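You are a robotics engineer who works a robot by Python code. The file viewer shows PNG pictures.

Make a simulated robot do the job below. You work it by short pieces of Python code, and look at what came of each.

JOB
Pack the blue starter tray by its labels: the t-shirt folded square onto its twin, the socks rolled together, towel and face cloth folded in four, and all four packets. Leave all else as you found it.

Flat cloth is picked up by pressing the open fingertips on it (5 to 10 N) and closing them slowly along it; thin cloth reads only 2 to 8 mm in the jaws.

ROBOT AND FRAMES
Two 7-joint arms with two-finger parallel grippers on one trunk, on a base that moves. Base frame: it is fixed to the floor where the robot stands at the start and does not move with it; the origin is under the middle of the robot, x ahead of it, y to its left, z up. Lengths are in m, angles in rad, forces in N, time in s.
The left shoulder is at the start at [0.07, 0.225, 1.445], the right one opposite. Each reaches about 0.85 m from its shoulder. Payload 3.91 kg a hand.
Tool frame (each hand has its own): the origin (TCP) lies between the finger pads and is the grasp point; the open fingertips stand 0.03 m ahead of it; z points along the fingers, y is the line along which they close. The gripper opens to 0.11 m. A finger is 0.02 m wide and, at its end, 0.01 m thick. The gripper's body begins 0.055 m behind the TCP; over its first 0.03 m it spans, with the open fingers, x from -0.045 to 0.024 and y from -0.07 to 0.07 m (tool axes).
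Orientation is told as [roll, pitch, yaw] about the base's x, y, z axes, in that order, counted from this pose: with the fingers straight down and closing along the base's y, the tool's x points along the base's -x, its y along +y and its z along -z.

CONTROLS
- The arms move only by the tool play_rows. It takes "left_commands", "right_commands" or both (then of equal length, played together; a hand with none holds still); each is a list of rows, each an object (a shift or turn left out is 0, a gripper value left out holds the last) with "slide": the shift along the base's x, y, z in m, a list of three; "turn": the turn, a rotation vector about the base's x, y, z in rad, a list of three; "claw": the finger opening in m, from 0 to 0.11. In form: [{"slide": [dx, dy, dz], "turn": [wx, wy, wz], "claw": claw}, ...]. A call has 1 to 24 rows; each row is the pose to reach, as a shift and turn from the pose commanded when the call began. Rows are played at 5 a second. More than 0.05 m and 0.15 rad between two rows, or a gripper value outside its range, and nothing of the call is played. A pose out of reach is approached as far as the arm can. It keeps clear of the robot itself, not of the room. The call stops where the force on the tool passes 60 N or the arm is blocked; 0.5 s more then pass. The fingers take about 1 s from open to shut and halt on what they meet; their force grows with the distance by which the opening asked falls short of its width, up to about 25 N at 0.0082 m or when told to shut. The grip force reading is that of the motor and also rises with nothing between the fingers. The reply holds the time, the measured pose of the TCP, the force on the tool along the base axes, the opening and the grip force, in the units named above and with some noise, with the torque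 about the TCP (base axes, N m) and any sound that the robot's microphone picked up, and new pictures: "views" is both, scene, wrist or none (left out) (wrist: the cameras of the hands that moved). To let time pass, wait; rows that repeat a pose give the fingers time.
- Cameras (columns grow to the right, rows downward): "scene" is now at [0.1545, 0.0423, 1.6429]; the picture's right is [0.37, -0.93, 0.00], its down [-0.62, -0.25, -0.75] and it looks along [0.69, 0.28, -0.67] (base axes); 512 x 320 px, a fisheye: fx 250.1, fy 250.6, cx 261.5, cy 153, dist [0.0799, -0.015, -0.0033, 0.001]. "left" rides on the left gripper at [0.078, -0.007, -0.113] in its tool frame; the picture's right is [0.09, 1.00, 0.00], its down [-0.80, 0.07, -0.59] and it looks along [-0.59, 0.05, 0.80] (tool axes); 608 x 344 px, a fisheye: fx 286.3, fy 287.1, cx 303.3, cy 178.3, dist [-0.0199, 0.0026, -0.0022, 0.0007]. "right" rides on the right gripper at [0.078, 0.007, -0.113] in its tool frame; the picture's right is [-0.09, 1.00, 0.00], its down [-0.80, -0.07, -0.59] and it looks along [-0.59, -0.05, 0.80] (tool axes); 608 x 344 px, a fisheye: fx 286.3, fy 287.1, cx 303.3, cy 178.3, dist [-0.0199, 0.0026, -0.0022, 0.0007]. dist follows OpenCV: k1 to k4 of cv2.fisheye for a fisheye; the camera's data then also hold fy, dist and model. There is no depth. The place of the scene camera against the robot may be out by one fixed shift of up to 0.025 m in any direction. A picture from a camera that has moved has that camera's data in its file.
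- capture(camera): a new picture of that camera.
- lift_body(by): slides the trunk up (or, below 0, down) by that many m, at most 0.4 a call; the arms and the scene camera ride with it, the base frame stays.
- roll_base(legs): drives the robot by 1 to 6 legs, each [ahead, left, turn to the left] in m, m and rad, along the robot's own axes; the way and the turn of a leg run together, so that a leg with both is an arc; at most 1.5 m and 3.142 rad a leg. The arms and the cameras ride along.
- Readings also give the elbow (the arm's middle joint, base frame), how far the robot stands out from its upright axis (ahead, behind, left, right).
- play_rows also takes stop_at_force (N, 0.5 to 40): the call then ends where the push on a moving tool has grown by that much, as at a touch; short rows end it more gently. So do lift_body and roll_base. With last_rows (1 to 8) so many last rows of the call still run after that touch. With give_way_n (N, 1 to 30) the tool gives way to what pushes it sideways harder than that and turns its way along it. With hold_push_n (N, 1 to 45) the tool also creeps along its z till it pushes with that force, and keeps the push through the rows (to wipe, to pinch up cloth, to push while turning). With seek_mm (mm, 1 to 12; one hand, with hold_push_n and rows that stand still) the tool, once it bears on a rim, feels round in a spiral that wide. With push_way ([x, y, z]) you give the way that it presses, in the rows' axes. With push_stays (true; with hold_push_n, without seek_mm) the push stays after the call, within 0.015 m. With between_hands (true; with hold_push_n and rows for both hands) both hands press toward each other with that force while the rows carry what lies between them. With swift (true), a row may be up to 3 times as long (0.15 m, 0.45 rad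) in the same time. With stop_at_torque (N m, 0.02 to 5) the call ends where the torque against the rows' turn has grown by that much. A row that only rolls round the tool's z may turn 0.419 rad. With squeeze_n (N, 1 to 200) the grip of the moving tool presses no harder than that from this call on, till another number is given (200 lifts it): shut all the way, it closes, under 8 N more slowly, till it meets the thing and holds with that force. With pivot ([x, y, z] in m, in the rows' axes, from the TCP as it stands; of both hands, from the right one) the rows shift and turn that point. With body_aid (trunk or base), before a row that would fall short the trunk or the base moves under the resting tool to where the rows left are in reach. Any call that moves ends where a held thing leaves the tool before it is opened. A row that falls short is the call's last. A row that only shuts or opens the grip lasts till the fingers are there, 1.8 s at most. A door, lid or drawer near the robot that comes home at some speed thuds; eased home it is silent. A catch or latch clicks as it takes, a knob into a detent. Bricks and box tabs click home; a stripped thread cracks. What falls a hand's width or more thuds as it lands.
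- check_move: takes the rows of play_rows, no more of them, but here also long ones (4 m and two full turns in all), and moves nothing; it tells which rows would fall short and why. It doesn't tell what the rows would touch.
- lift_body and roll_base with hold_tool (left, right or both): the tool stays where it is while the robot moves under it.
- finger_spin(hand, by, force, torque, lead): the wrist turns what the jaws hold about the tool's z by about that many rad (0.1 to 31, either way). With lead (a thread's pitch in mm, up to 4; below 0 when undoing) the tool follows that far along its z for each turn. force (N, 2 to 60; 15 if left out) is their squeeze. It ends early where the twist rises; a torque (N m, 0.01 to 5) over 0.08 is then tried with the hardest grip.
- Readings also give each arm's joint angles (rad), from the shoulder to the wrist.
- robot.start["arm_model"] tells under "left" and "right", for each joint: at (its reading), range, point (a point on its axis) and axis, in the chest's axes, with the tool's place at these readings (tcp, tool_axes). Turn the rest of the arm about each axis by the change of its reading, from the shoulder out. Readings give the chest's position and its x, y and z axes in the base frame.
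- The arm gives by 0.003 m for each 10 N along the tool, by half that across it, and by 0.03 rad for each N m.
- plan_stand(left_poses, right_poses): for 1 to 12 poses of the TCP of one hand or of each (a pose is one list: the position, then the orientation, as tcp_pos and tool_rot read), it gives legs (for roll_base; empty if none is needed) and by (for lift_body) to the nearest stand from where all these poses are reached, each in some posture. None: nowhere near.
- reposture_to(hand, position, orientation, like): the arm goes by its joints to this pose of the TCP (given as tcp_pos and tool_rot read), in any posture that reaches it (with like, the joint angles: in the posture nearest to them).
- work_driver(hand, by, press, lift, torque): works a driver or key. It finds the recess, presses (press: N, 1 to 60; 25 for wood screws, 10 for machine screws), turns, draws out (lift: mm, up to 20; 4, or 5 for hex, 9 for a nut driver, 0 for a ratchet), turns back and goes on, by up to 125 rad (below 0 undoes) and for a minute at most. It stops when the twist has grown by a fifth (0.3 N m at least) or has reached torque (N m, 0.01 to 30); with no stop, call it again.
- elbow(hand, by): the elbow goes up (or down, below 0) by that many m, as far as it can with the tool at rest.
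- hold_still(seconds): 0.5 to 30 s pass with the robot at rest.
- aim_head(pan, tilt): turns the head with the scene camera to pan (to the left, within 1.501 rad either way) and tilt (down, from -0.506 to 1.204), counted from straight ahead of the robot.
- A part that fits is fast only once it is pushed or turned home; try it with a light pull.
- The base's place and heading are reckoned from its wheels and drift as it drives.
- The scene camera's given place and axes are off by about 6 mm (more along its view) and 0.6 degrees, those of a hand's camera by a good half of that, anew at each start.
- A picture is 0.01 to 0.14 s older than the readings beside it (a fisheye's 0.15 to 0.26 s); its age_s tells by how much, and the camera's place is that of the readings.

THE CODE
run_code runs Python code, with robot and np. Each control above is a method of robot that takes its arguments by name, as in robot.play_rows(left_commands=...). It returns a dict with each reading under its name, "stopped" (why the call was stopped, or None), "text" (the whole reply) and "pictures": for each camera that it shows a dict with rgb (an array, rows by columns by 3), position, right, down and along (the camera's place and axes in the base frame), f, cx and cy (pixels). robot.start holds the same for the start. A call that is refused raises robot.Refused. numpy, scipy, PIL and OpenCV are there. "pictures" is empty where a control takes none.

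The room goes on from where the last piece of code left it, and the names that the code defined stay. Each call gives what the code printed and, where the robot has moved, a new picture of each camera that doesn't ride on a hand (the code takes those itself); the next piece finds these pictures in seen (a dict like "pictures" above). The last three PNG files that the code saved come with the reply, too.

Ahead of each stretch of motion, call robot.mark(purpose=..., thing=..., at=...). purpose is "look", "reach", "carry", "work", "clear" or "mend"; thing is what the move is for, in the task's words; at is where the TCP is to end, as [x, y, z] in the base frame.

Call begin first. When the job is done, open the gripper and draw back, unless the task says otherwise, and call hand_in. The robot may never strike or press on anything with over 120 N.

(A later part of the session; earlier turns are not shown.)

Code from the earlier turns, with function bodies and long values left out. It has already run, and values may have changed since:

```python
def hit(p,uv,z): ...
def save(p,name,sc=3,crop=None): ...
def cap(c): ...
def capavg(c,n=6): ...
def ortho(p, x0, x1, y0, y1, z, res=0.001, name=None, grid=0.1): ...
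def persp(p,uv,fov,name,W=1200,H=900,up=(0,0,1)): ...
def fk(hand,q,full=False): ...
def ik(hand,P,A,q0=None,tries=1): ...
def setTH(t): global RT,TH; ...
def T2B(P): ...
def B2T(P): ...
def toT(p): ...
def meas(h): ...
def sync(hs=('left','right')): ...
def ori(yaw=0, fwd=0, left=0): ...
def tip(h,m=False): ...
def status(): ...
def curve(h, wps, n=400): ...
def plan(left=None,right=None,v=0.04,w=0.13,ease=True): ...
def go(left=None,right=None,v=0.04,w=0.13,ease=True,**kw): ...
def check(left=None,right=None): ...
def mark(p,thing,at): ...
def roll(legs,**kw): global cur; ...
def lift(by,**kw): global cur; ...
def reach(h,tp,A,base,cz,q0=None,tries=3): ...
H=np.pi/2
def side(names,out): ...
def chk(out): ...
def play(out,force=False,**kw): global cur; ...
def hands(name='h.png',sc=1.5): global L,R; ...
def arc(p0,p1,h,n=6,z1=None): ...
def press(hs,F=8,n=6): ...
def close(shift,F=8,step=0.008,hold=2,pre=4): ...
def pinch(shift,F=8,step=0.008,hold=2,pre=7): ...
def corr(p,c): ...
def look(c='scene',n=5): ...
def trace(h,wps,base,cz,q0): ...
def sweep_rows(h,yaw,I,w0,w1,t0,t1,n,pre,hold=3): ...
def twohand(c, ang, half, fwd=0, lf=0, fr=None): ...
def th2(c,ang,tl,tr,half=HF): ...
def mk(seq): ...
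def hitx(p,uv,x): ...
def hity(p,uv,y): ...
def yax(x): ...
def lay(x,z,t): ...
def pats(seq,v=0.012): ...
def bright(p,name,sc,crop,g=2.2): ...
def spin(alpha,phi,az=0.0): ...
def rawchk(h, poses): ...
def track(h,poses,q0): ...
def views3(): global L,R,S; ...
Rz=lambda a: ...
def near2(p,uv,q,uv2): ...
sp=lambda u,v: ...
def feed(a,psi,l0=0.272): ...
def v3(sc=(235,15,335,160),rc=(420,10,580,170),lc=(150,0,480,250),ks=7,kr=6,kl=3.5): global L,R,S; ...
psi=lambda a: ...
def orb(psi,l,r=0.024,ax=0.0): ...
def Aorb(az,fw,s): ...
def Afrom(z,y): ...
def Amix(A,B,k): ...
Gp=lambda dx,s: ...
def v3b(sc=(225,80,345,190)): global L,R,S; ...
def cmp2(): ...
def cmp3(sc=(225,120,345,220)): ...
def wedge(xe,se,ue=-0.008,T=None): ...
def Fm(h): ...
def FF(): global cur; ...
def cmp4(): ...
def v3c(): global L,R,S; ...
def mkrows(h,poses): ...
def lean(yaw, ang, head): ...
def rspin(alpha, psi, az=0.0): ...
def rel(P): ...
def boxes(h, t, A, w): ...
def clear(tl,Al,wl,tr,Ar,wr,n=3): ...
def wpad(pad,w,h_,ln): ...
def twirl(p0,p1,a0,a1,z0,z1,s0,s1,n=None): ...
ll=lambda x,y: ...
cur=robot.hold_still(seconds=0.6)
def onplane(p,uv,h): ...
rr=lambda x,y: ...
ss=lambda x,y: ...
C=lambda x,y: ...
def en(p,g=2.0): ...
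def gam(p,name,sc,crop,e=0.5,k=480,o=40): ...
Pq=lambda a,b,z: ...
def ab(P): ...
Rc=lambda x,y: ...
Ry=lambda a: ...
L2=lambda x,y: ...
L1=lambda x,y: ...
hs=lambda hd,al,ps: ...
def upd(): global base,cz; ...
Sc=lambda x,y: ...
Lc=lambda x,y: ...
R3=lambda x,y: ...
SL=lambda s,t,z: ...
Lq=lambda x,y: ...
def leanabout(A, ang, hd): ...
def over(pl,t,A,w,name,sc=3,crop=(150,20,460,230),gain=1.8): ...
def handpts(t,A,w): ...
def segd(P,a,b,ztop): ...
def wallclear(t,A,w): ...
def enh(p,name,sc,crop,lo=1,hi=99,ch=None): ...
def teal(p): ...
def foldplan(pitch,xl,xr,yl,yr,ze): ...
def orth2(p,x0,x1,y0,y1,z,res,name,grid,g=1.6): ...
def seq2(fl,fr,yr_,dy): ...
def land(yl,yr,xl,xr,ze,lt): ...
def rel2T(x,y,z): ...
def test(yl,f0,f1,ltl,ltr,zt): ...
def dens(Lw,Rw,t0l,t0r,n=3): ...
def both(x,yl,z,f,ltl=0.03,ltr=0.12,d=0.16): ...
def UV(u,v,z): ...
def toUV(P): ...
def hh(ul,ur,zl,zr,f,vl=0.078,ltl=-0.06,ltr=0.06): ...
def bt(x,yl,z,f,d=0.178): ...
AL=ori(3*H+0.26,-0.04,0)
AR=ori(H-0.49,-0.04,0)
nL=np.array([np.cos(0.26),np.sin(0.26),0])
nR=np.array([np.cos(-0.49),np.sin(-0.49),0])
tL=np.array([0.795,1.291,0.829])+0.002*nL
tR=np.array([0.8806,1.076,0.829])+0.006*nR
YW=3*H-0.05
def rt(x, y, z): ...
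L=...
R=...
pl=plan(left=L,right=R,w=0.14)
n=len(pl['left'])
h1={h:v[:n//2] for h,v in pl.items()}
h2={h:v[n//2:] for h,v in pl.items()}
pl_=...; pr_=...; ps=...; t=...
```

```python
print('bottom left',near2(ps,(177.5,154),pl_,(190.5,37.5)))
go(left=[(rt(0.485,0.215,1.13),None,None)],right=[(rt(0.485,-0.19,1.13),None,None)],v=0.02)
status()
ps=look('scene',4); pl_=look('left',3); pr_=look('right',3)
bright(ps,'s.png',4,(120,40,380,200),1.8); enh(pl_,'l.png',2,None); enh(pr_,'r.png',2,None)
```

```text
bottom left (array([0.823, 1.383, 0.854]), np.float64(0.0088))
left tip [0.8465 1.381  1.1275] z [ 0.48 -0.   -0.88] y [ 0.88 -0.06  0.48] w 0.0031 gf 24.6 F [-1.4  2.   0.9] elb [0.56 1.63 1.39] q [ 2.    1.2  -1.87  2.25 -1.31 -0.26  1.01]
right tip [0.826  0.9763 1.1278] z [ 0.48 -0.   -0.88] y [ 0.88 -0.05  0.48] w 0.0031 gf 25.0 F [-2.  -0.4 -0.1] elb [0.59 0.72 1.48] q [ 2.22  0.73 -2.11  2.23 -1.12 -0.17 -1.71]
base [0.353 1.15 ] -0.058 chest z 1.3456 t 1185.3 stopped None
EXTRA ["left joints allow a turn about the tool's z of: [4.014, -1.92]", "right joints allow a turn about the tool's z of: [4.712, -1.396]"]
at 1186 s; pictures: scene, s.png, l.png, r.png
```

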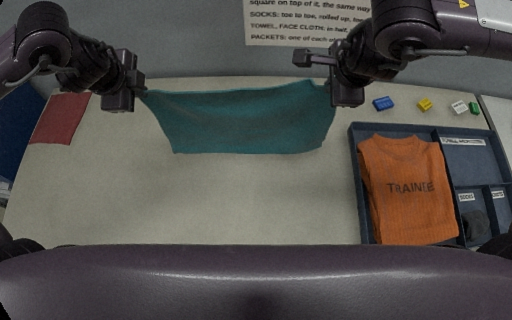

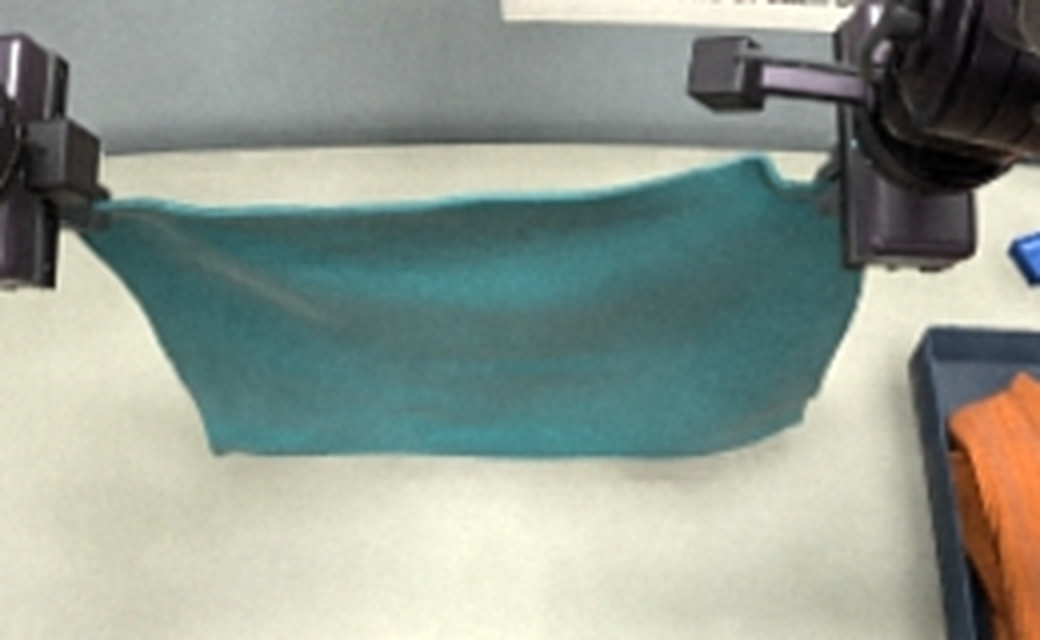

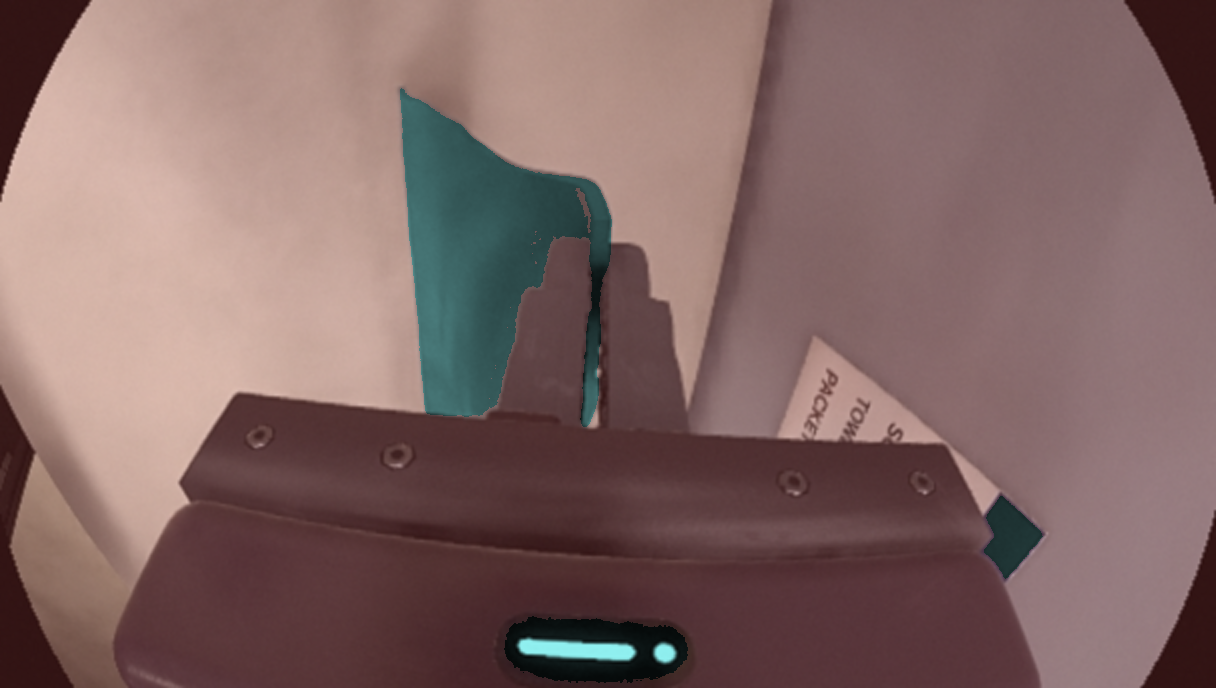

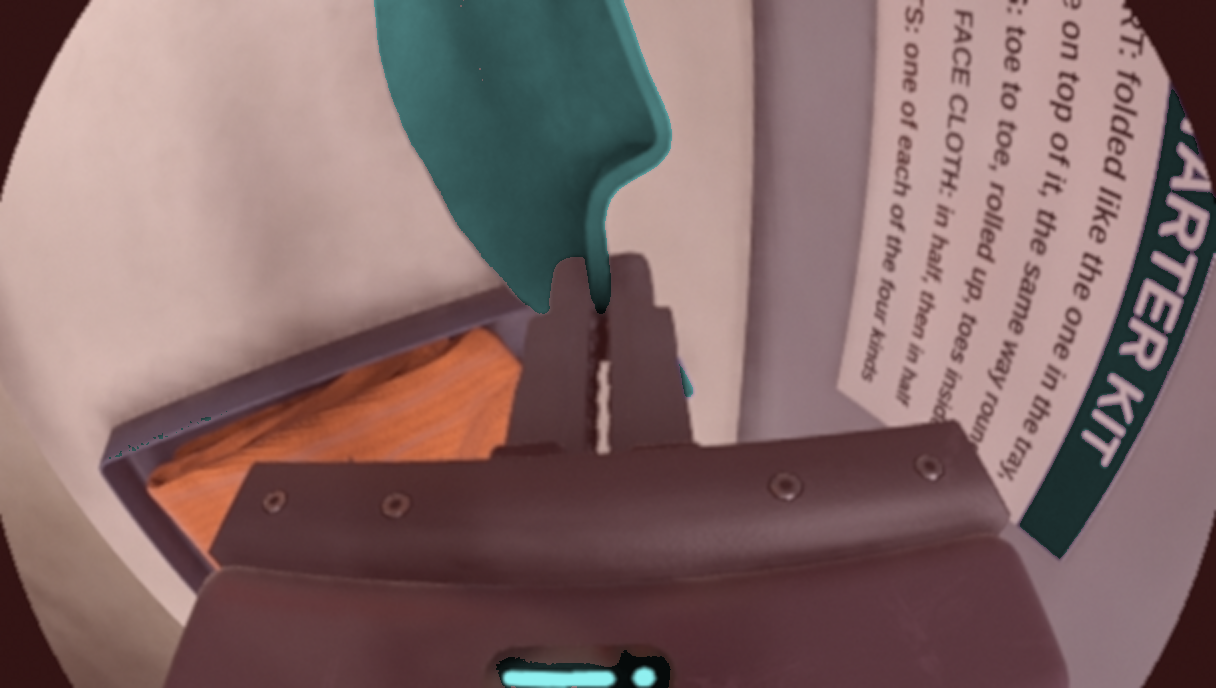

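```python
def two(x,z,f,yc=0.0125,d=0.403,dx=0.0):
    return (rt(x+dx/2,yc+d/2,z),ori(YW,f,0),None),(rt(x-dx/2,yc-d/2,z),ori(YW,f,0),None)
W=[two(0.495,1.108,0.48),two(0.45,1.07,0.45),two(0.39,1.02,0.4),two(0.33,0.965,0.33),two(0.28,0.912,0.25)]
pl=plan(left=[w[0] for w in W],right=[w[1] for w in W],v=0.025); t=chk(pl); print(t)
if 'every row is in reach' in t:
    mark('work','towel',W[-1][1][0]); play(pl,force=True); status()
    ps=look('scene',4); pl_=look('left',3); pr_=look('right',3)
    orth2(ps,0.5,1.0,0.85,1.5,0.823,0.0007,'o.png',0.05); enh(pl_,'l.png',2,None); enh(pr_,'r.png',2,None)
```

```text
every row is in reach
left tip [0.6421 1.3901 0.9095] z [ 0.25 -0.   -0.97] y [ 0.97 -0.05  0.25] w 0.0031 gf 24.8 F [-2.3  1.7  0. ] elb [0.51 1.66 1.32] q [ 1.39  1.42 -2.17  2.42 -0.79 -0.77  0.7 ]
right tip [0.621  0.9865 0.9104] z [ 0.25  0.   -0.97] y [ 0.97 -0.05  0.25] w 0.0031 gf 25.1 F [-2.1  0.4 -0.1] elb [0.63 0.73 1.31] q [ 1.48  0.7  -2.21  2.37 -1.07 -0.78 -1.6 ]
base [0.353 1.15 ] -0.058 chest z 1.3447 t 1191.0 stopped None
EXTRA ["left joints allow a turn about the tool's z of: [3.665, -2.269]", "right joints allow a turn about the tool's z of: [4.712, -1.571]"]
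at 1192 s; pictures: scene, o.png, l.png, r.png
```

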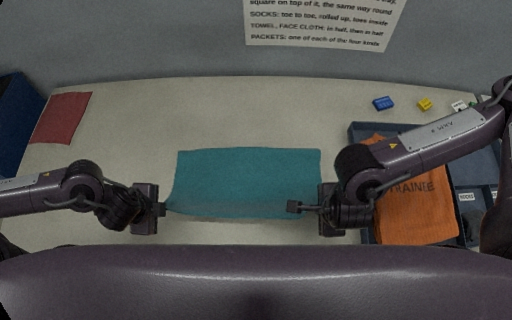

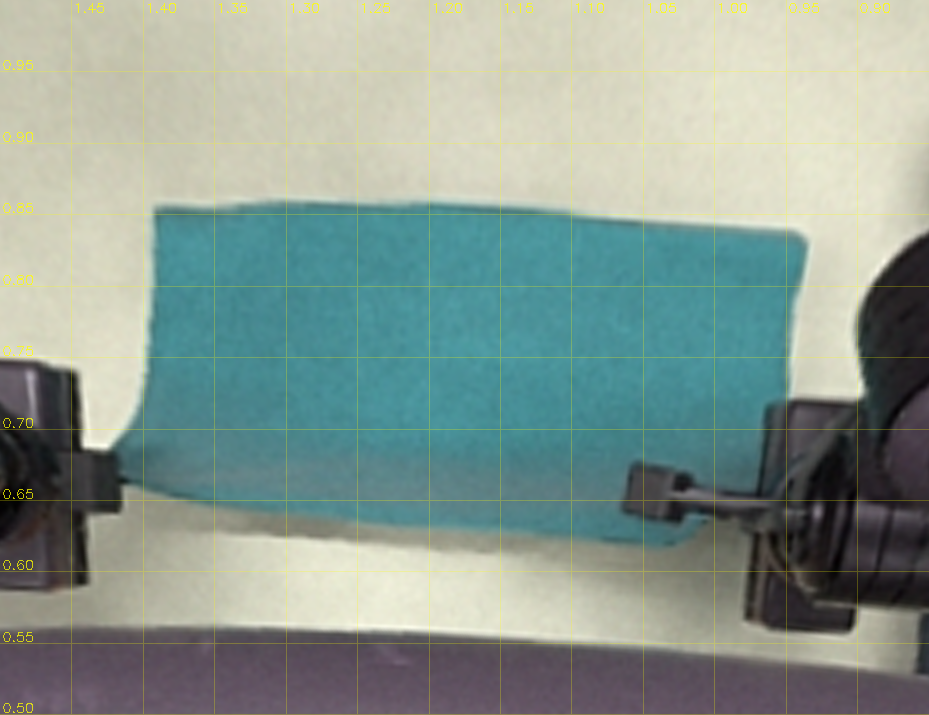

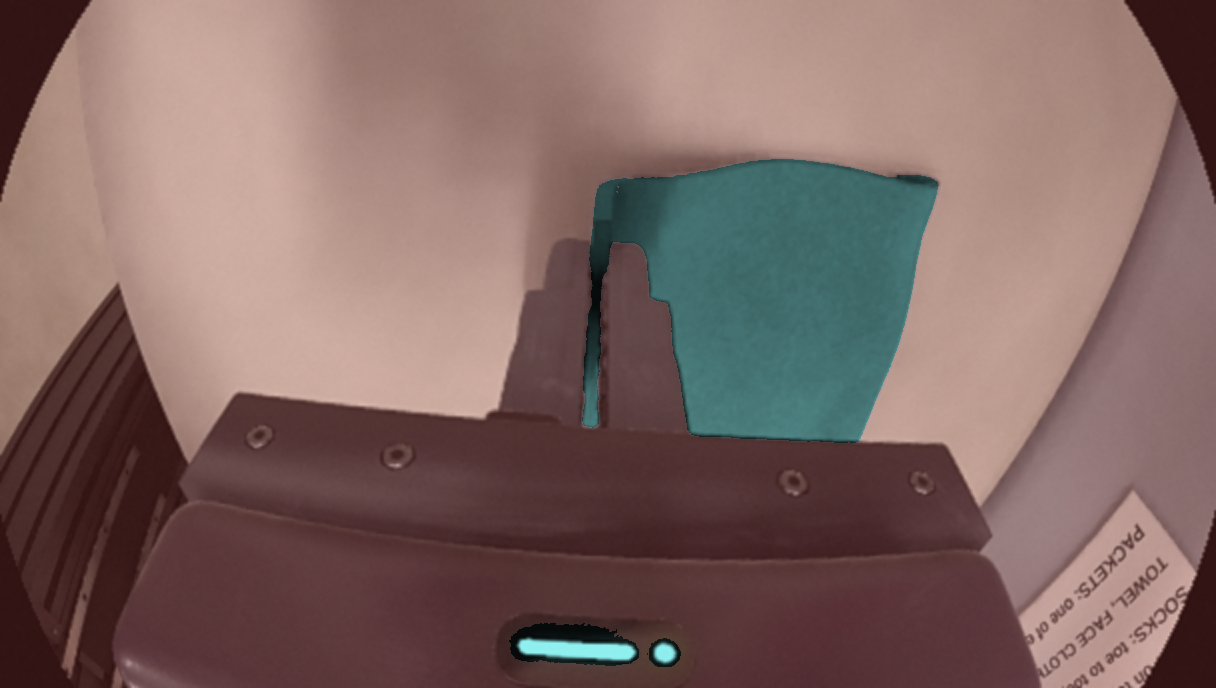

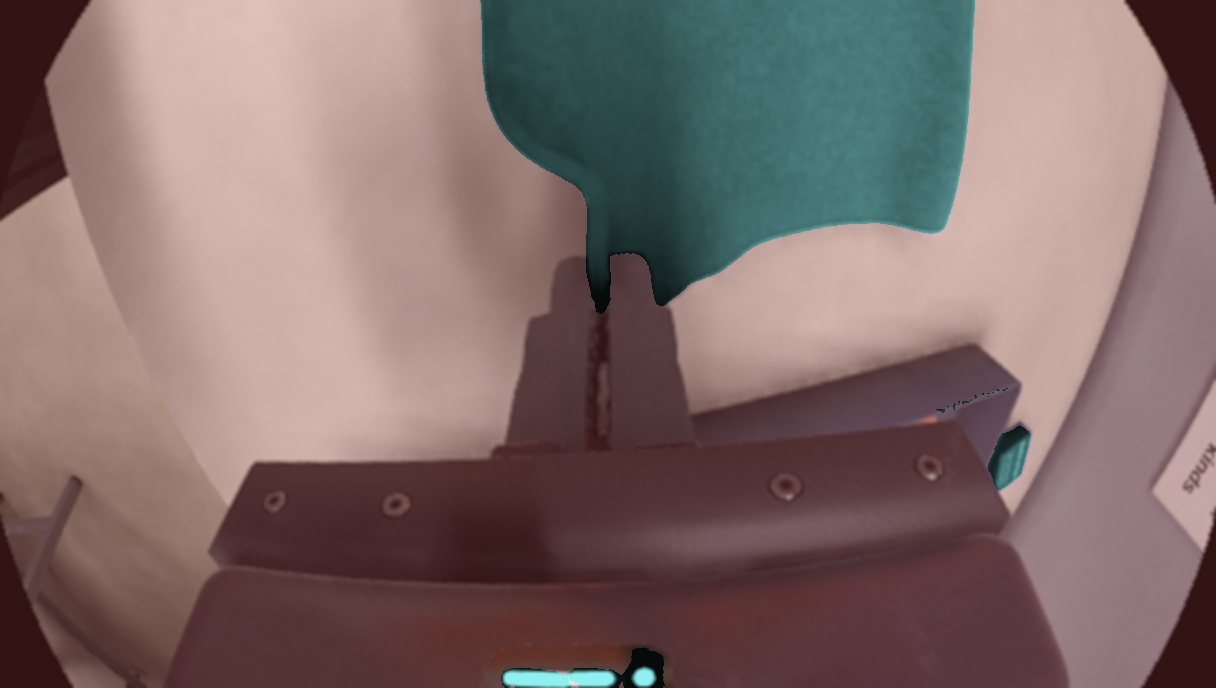

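```python
pl_=look('left',8); pr_=look('right',8); ps=look('scene',8)
bright(pl_,'l.png',8,(380,60,490,150),1.6); bright(pr_,'r.png',6,(350,60,510,160),1.6)
print('D',hit(pl_,(469,91),0.823),'C',hit(pr_,(471,115),0.823),hit(pr_,(471,115),0.835))
print([np.round(hit(pr_,uv,0.823)[0],3) for uv in [(430,111),(400,115),(483,60),(487,5)]])
print([np.round(hit(pl_,uv,0.823)[0],3) for uv in [(445,88),(390,80),(345,87),(455,150),(432,215)]])
bright(ps,'s.png',6,(150,130,350,230),1.6)
```

```text
D [[0.8605 1.3924 0.823 ]] C [[0.8441 0.9245 0.823 ]] [[0.8311 0.9318 0.835 ]]
[array([0.777, 0.94 , 0.823]), array([0.738, 0.942, 0.823]), array([0.855, 0.993, 0.823]), array([0.86 , 1.058, 0.823])]
[array([0.821, 1.394, 0.823]), array([0.749, 1.399, 0.823]), array([0.703, 1.392, 0.823]), array([0.867, 1.312, 0.823]), array([0.87 , 1.2  , 0.823])]
at 1197 s; pictures: l.png, r.png, s.png
```

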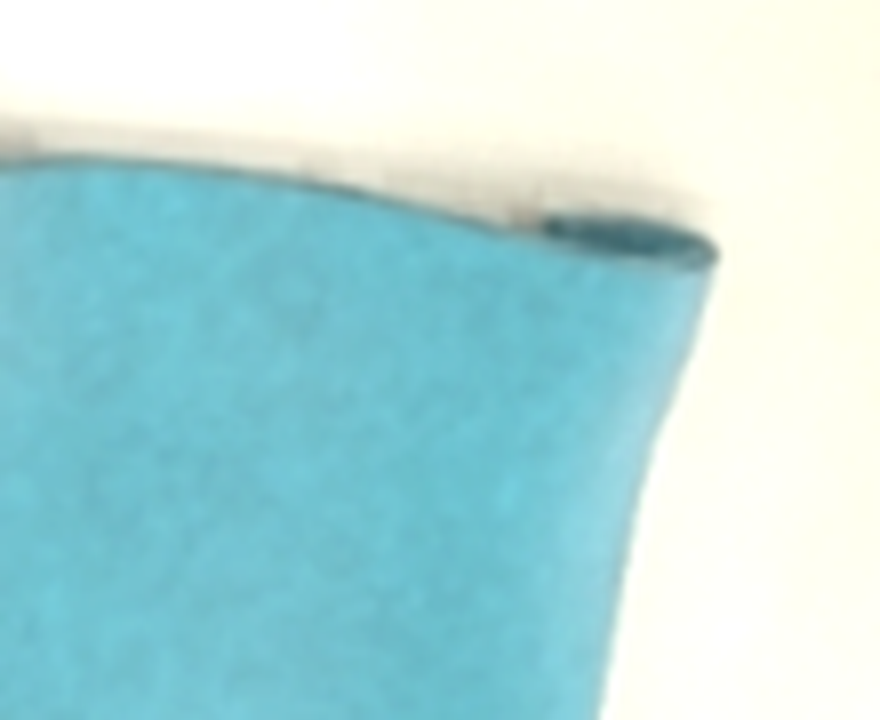

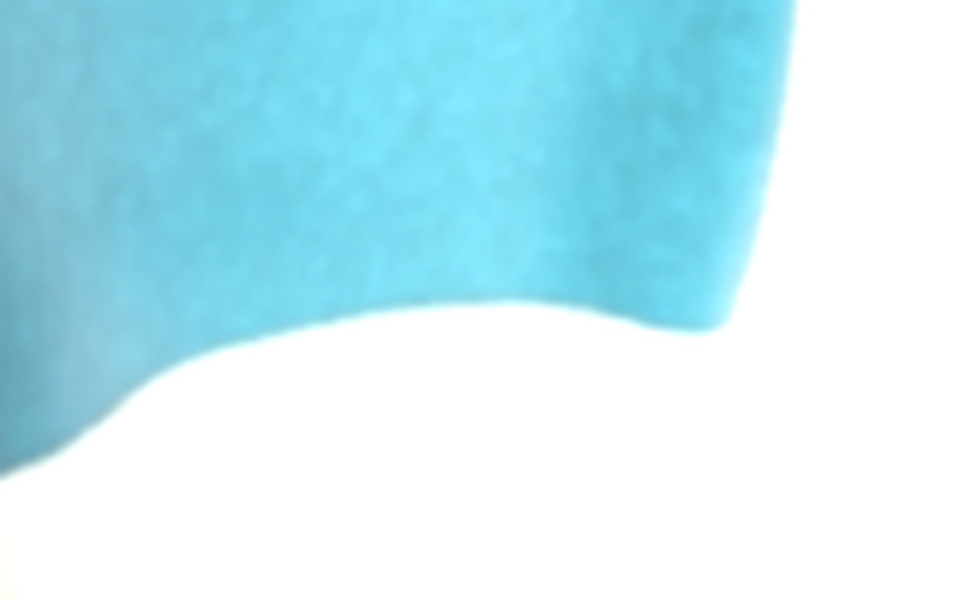

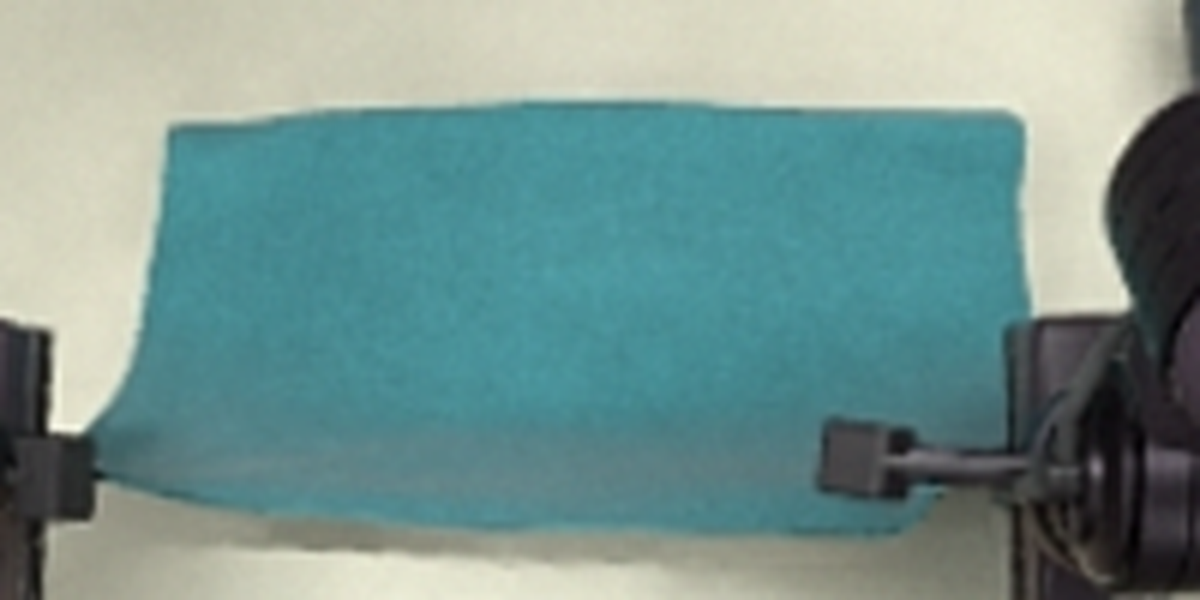

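```python
def two(x,z,f,yc=0.0125,d=0.403,dx=0.0,dz=0.0):
    return (rt(x+dx/2,yc+d/2,z),ori(YW,f,0),None),(rt(x-dx/2,yc-d/2,z+dz),ori(YW,f,0),None)
W=[two(0.37,1.0,0.33,dz=0.005),two(0.47,1.075,0.4,dz=0.01),two(0.52,1.108,0.42,dz=0.012),two(0.49,1.092,0.4,dz=0.012),two(0.44,1.074,0.38,dz=0.012)]
pl=plan(left=[w[0] for w in W],right=[w[1] for w in W],v=0.025); t=chk(pl); print(t)
if 'every row is in reach' in t:
    mark('mend','towel',W[-1][1][0]); play(pl,force=True); status()
    ps=look('scene',4); pl_=look('left',3); pr_=look('right',3)
    bright(ps,'s.png',4,(120,60,380,220),1.8); bright(pl_,'l.png',2,None,1.3); bright(pr_,'r.png',2,None,1.3)
```

```text
every row is in reach
left tip [0.8022 1.382  1.0712] z [ 0.37 -0.   -0.93] y [ 0.93 -0.05  0.37] w 0.0031 gf 25.2 F [-0.7 -0.  -0.2] elb [0.56 1.64 1.37] q [ 1.8   1.24 -1.81  2.3  -1.33 -0.3   1.03]
right tip [0.7808 0.9782 1.0843] z [ 0.37 -0.   -0.93] y [ 0.93 -0.05  0.37] w 0.0031 gf 24.8 F [-1.   0.9 -0.8] elb [0.61 0.71 1.43] q [ 1.98  0.78 -1.94  2.28 -1.26 -0.22 -1.69]
base [0.353 1.15 ] -0.058 chest z 1.3458 t 1203.2 stopped None
EXTRA ["left joints allow a turn about the tool's z of: [4.014, -1.92]", "right joints allow a turn about the tool's z of: [4.712, -1.396]"]
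at 1204 s; pictures: scene, s.png, l.png, r.png
```

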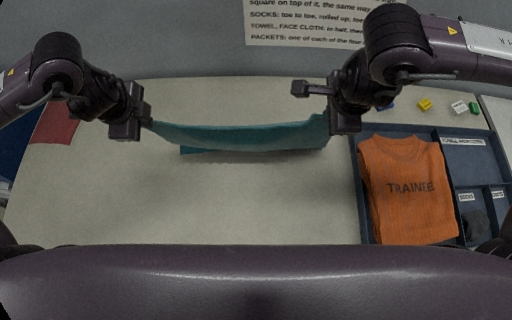

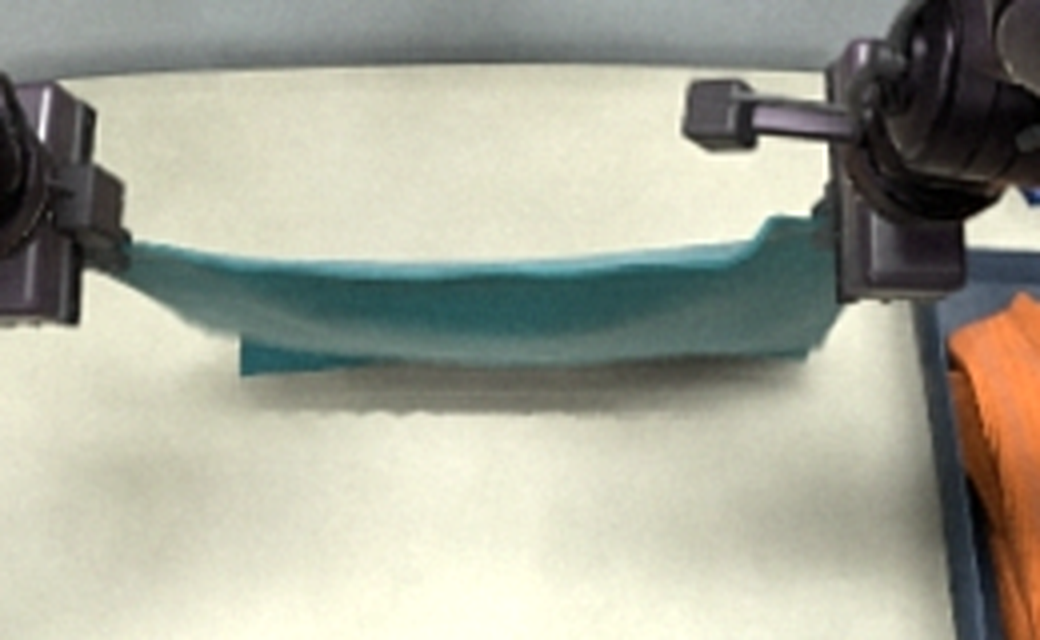

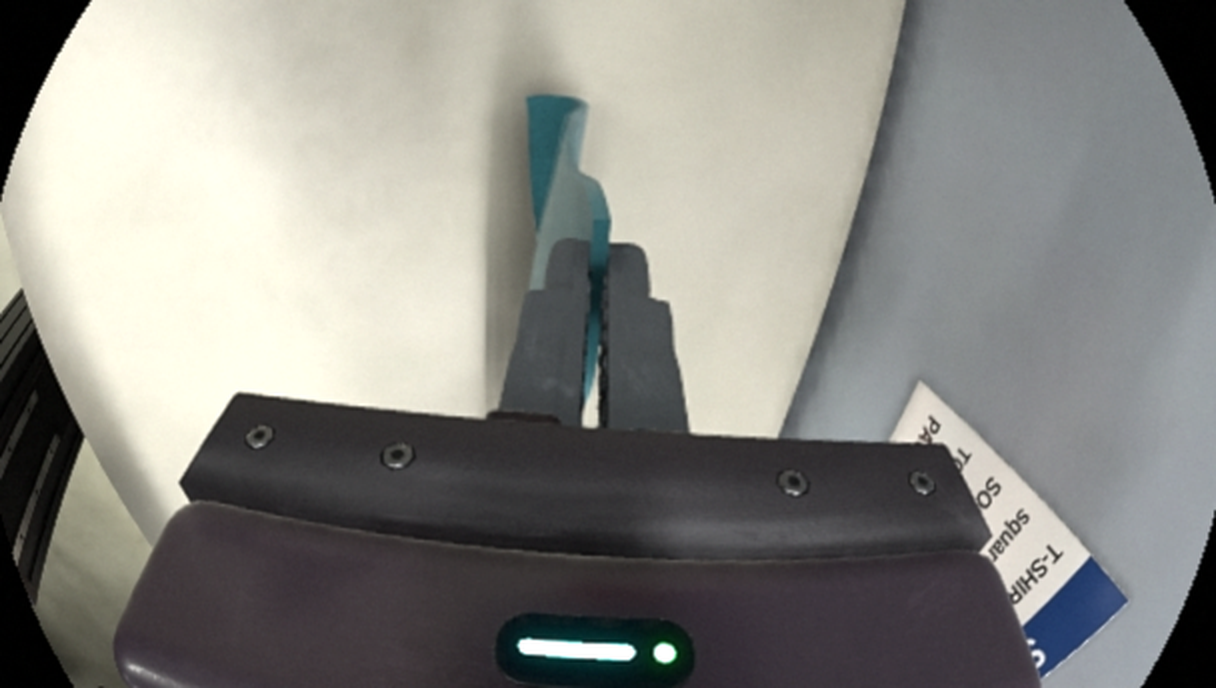

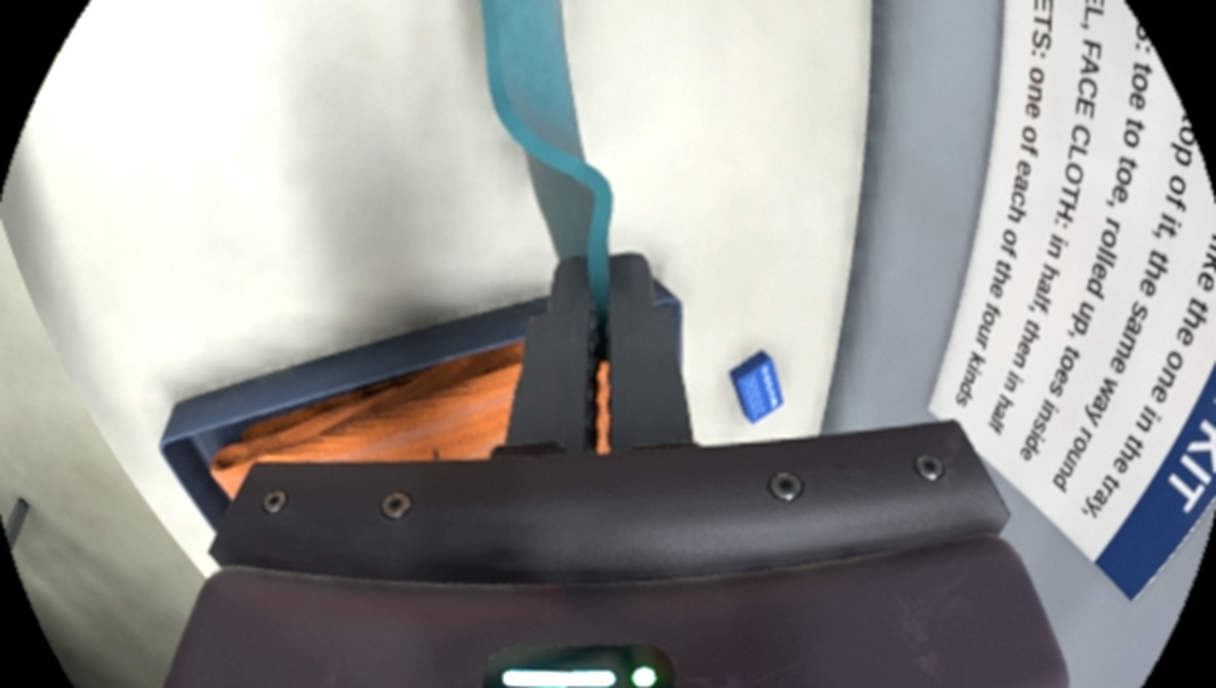

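```python
print(near2(ps,(180,153.3),pl_,(263.7,47.7)), hit(ps,(180,153.3),0.822), hit(pl_,(263.7,47.7),0.822), hit(pl_,(293,51),0.84))
print(hit(ps,(321.5,150),0.822))
```

```text
(array([0.849, 1.387, 0.814]), np.float64(0.0028)) [[0.8459 1.3838 0.822 ]] [[0.8455 1.3894 0.822 ]] [[0.8812 1.3857 0.84  ]]
[[0.8317 0.9299 0.822 ]]
at 1204 s; pictures: none, as the robot has not moved
```

```python
W=[two(0.435,1.10,0.38,dz=0.008),two(0.41,1.11,0.38,dz=0.008),two(0.375,1.098,0.38,dz=0.008),two(0.345,1.075,0.36,dz=0.008)]
pl=plan(left=[w[0] for w in W],right=[w[1] for w in W],v=0.02); t=chk(pl); print(t)
if 'every row is in reach' in t:
    mark('mend','towel',W[-1][1][0]); play(pl,force=True); status()
    ps=look('scene',4); pl_=look('left',3); pr_=look('right',3)
    bright(ps,'s.png',4,(120,80,380,240),1.8); bright(pl_,'l.png',2,None,1.3); bright(pr_,'r.png',2,None,1.3)
```

```text
left hand would fall short: row 6, 7, 8 (row 6: joint 4, 5 at its end (1 is at the shoulder); short by 0.017 m and 0.0 rad; the last pose is in reach with the trunk moved by -0.2 m; with body_aid the robot looks for a place from which the rows are in reach)
right hand would fall short: row 7, 8 (row 7: joint 4, 5 at its end (1 is at the shoulder); short by 0.019 m and 0.0 rad; the last pose is in reach with the trunk moved by 0.05 m; with body_aid the robot looks for a place from which the rows are in reach)
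at 1205 s; pictures: scene
```

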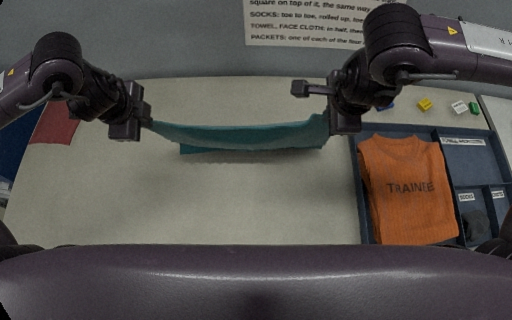

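```python
W=[two(0.435,1.103,0.38,dz=0.008)]
mark('mend','towel',W[-1][1][0]+np.array([-0.085,0,0]))
go(left=[w[0] for w in W],right=[w[1] for w in W],v=0.02)
roll([[-0.085,0,0]]); status()
ps=look('scene',4); pl_=look('left',3); pr_=look('right',3)
bright(ps,'s.png',4,(120,60,380,220),1.8); bright(pl_,'l.png',2,None,1.3); bright(pr_,'r.png',2,None,1.3)
```

```text
left tip [0.7092 1.3869 1.1018] z [ 0.37 -0.   -0.93] y [ 0.93 -0.05  0.37] w 0.0031 gf 25.3 F [-1.2  1.5 -0.8] elb [0.47 1.64 1.38] q [ 1.9   1.24 -1.79  2.33 -1.4  -0.21  1.07]
right tip [0.6882 0.9833 1.11  ] z [ 0.37 -0.   -0.93] y [ 0.93 -0.05  0.37] w 0.0031 gf 24.6 F [-1.9  0.1  0. ] elb [0.51 0.71 1.45] q [ 2.09  0.78 -1.96  2.31 -1.26 -0.13 -1.66]
base [0.262 1.154] -0.055 chest z 1.3456 t 1207.5 stopped None
at 1208 s; pictures: scene, s.png, l.png, r.png
```

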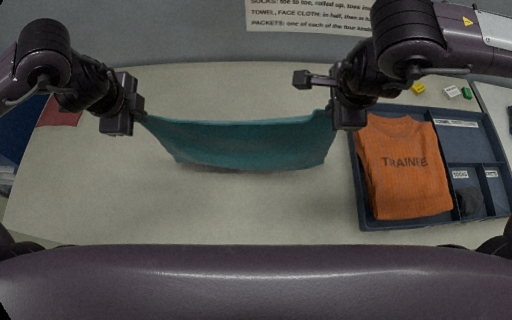

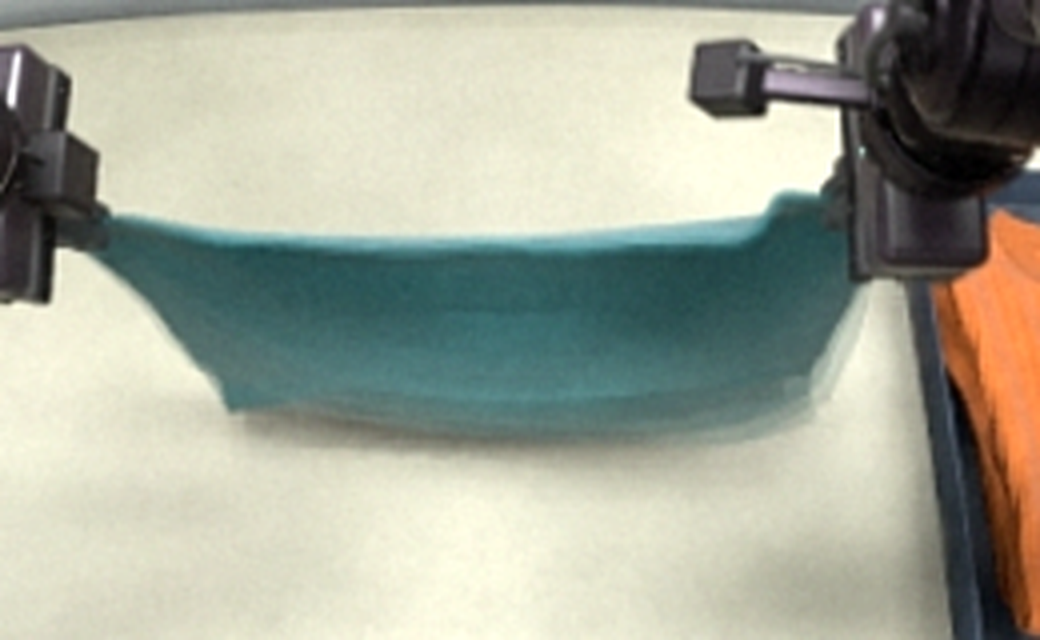

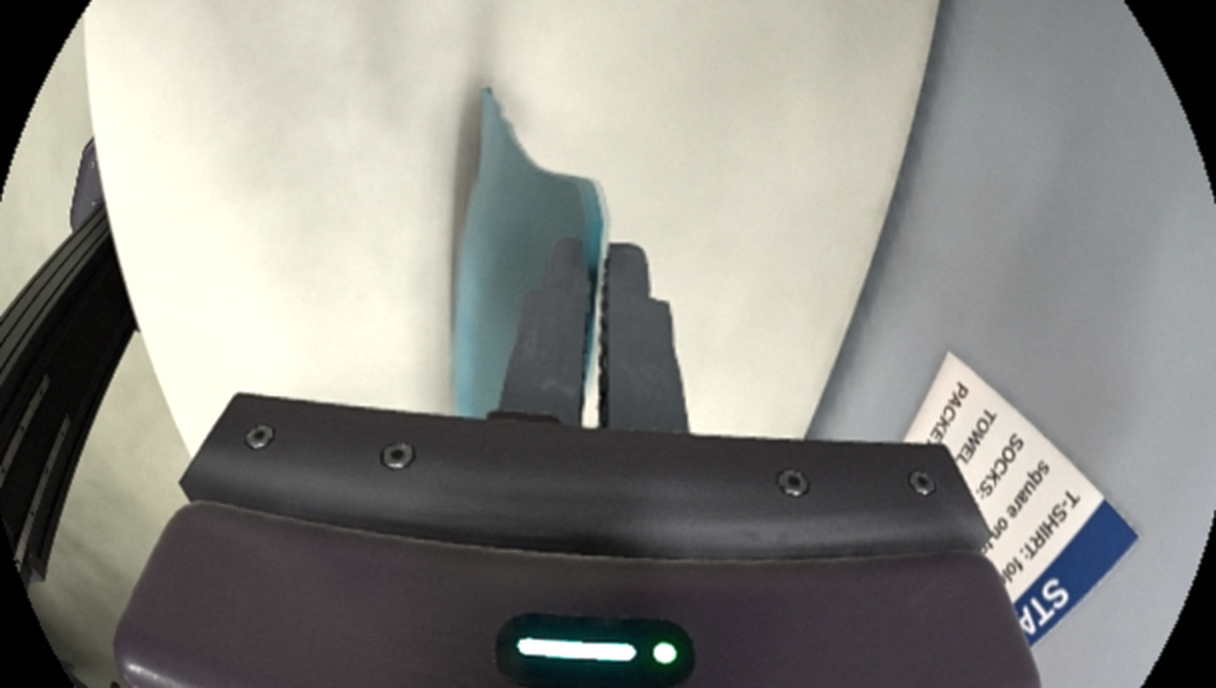

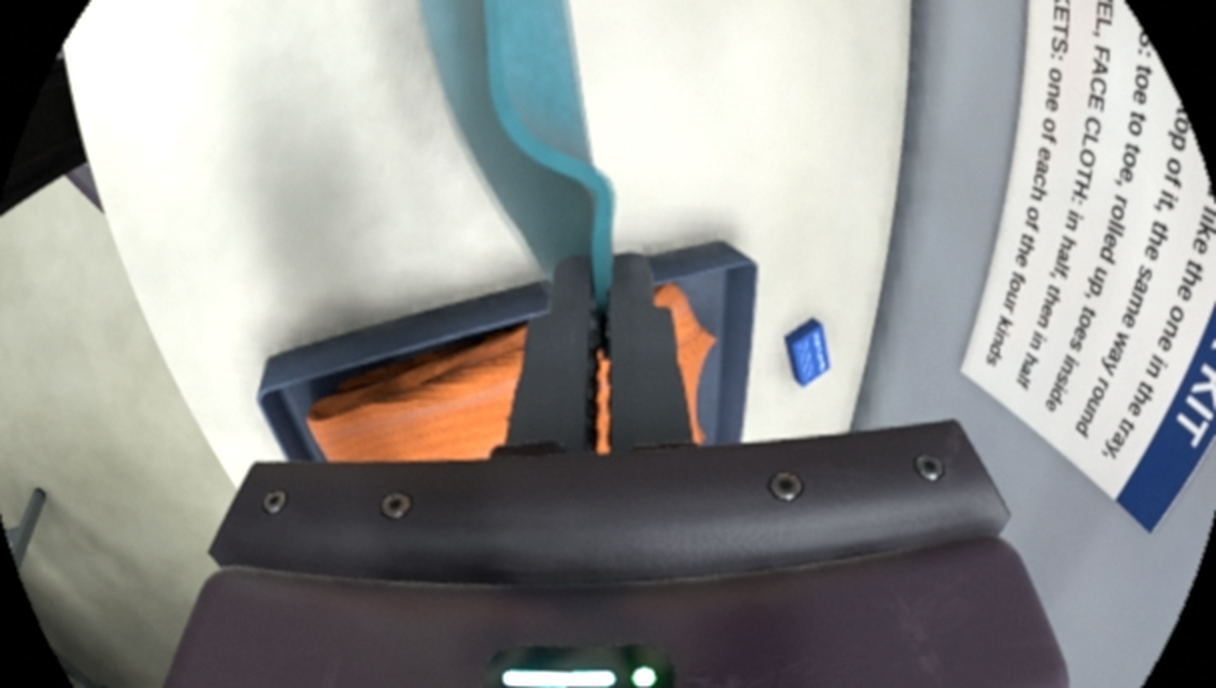

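```python
ps=look('scene',3); pl_=look('left',3); pr_=look('right',3)
bright(ps,'s.png',4,(120,60,380,220),1.8); bright(pl_,'l.png',4,(160,10,400,230),1.3); bright(pr_,'r.png',2,None,1.3)
```

```text
at 1211 s; pictures: s.png, l.png, r.png
```

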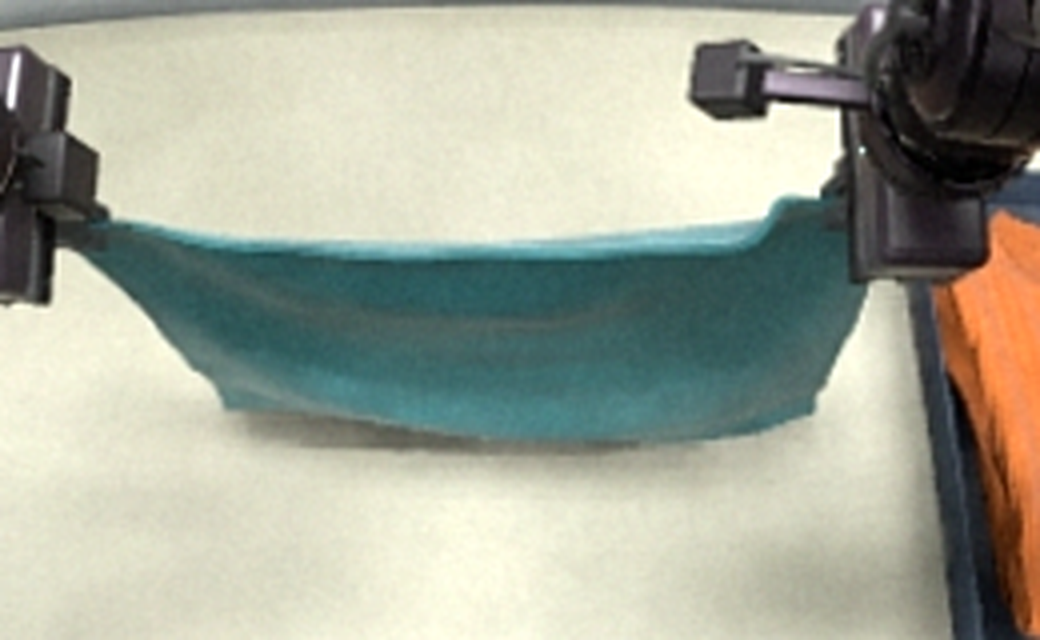

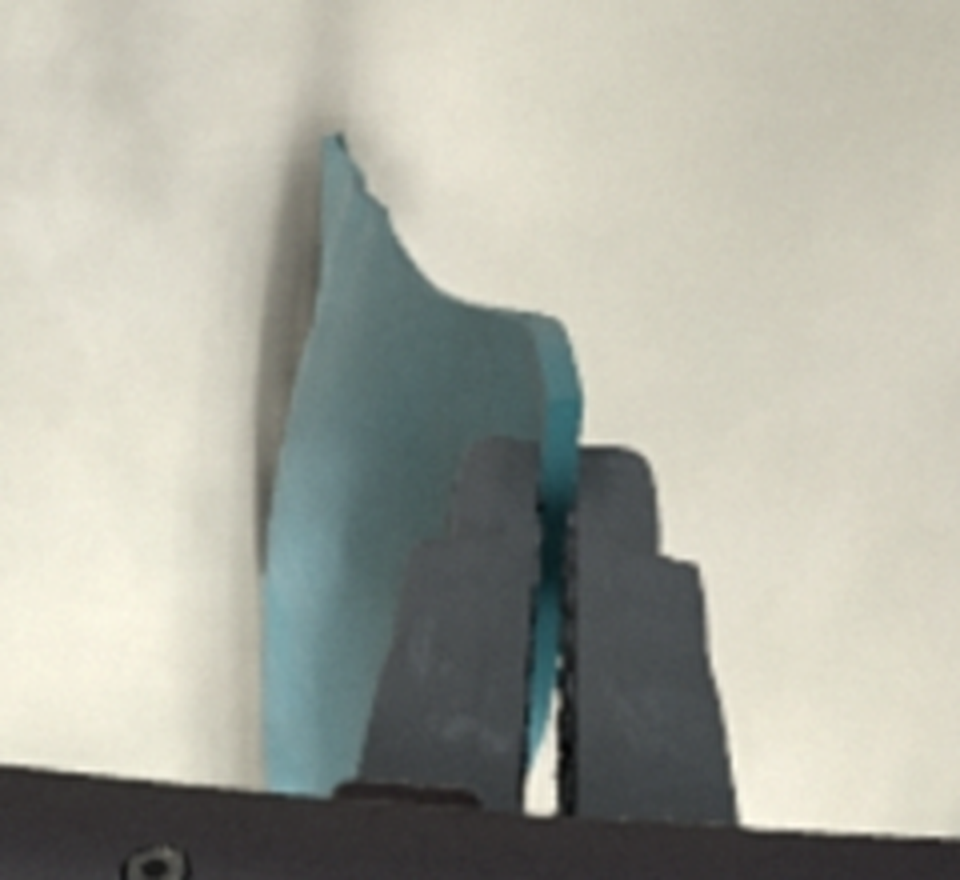

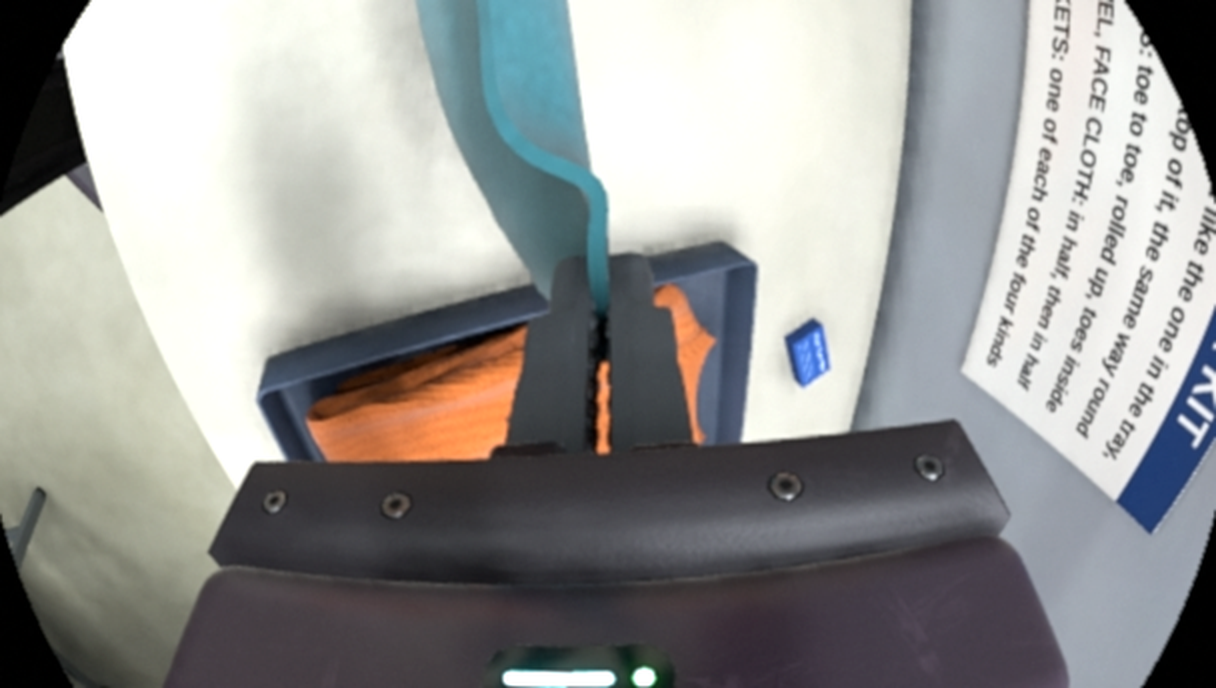

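```python
print(near2(ps,(176.5,161.7),pl_,(243.7,43.2)))
W=[two(0.315,1.07,0.33,dz=0.008),two(0.27,1.02,0.28,dz=0.006),two(0.225,0.97,0.24,dz=0.004),two(0.19,0.925,0.2,dz=0.002)]
pl=plan(left=[w[0] for w in W],right=[w[1] for w in W],v=0.022); t=chk(pl); print(t)
if 'every row is in reach' in t:
    mark('work','towel',W[-1][1][0]); play(pl,force=True); status()
    import time; time.sleep(1.0)
    ps=look('scene',4); pl_=look('left',3); pr_=look('right',3)
    orth2(ps,0.45,0.95,0.85,1.5,0.823,0.0007,'o.png',0.05); bright(pl_,'l.png',2,None,1.3); bright(pr_,'r.png',2,None,1.3)
```

```text
(array([0.733, 1.398, 0.819]), np.float64(0.0014))
every row is in reach
left tip [0.5553 1.3947 0.9241] z [ 0.2   0.   -0.98] y [ 0.98 -0.05  0.2 ] w 0.0031 gf 25.1 F [-2.6 -0.1 -0.1] elb [0.43 1.66 1.33] q [ 1.47  1.39 -2.15  2.44 -0.96 -0.68  0.86]
right tip [0.5351 0.9913 0.9264] z [ 0.2   0.   -0.98] y [ 0.98 -0.05  0.2 ] w 0.0031 gf 25.0 F [-1.4  0.6  1.1] elb [0.56 0.73 1.33] q [ 1.57  0.68 -2.21  2.4  -1.1  -0.65 -1.54]
base [0.263 1.154] -0.055 chest z 1.346 t 1213.6 stopped None
EXTRA ["left joints allow a turn about the tool's z of: [3.84, -2.094]", "right joints allow a turn about the tool's z of: [4.712, -1.571]"]
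at 1214 s; pictures: scene, o.png, l.png, r.png
```

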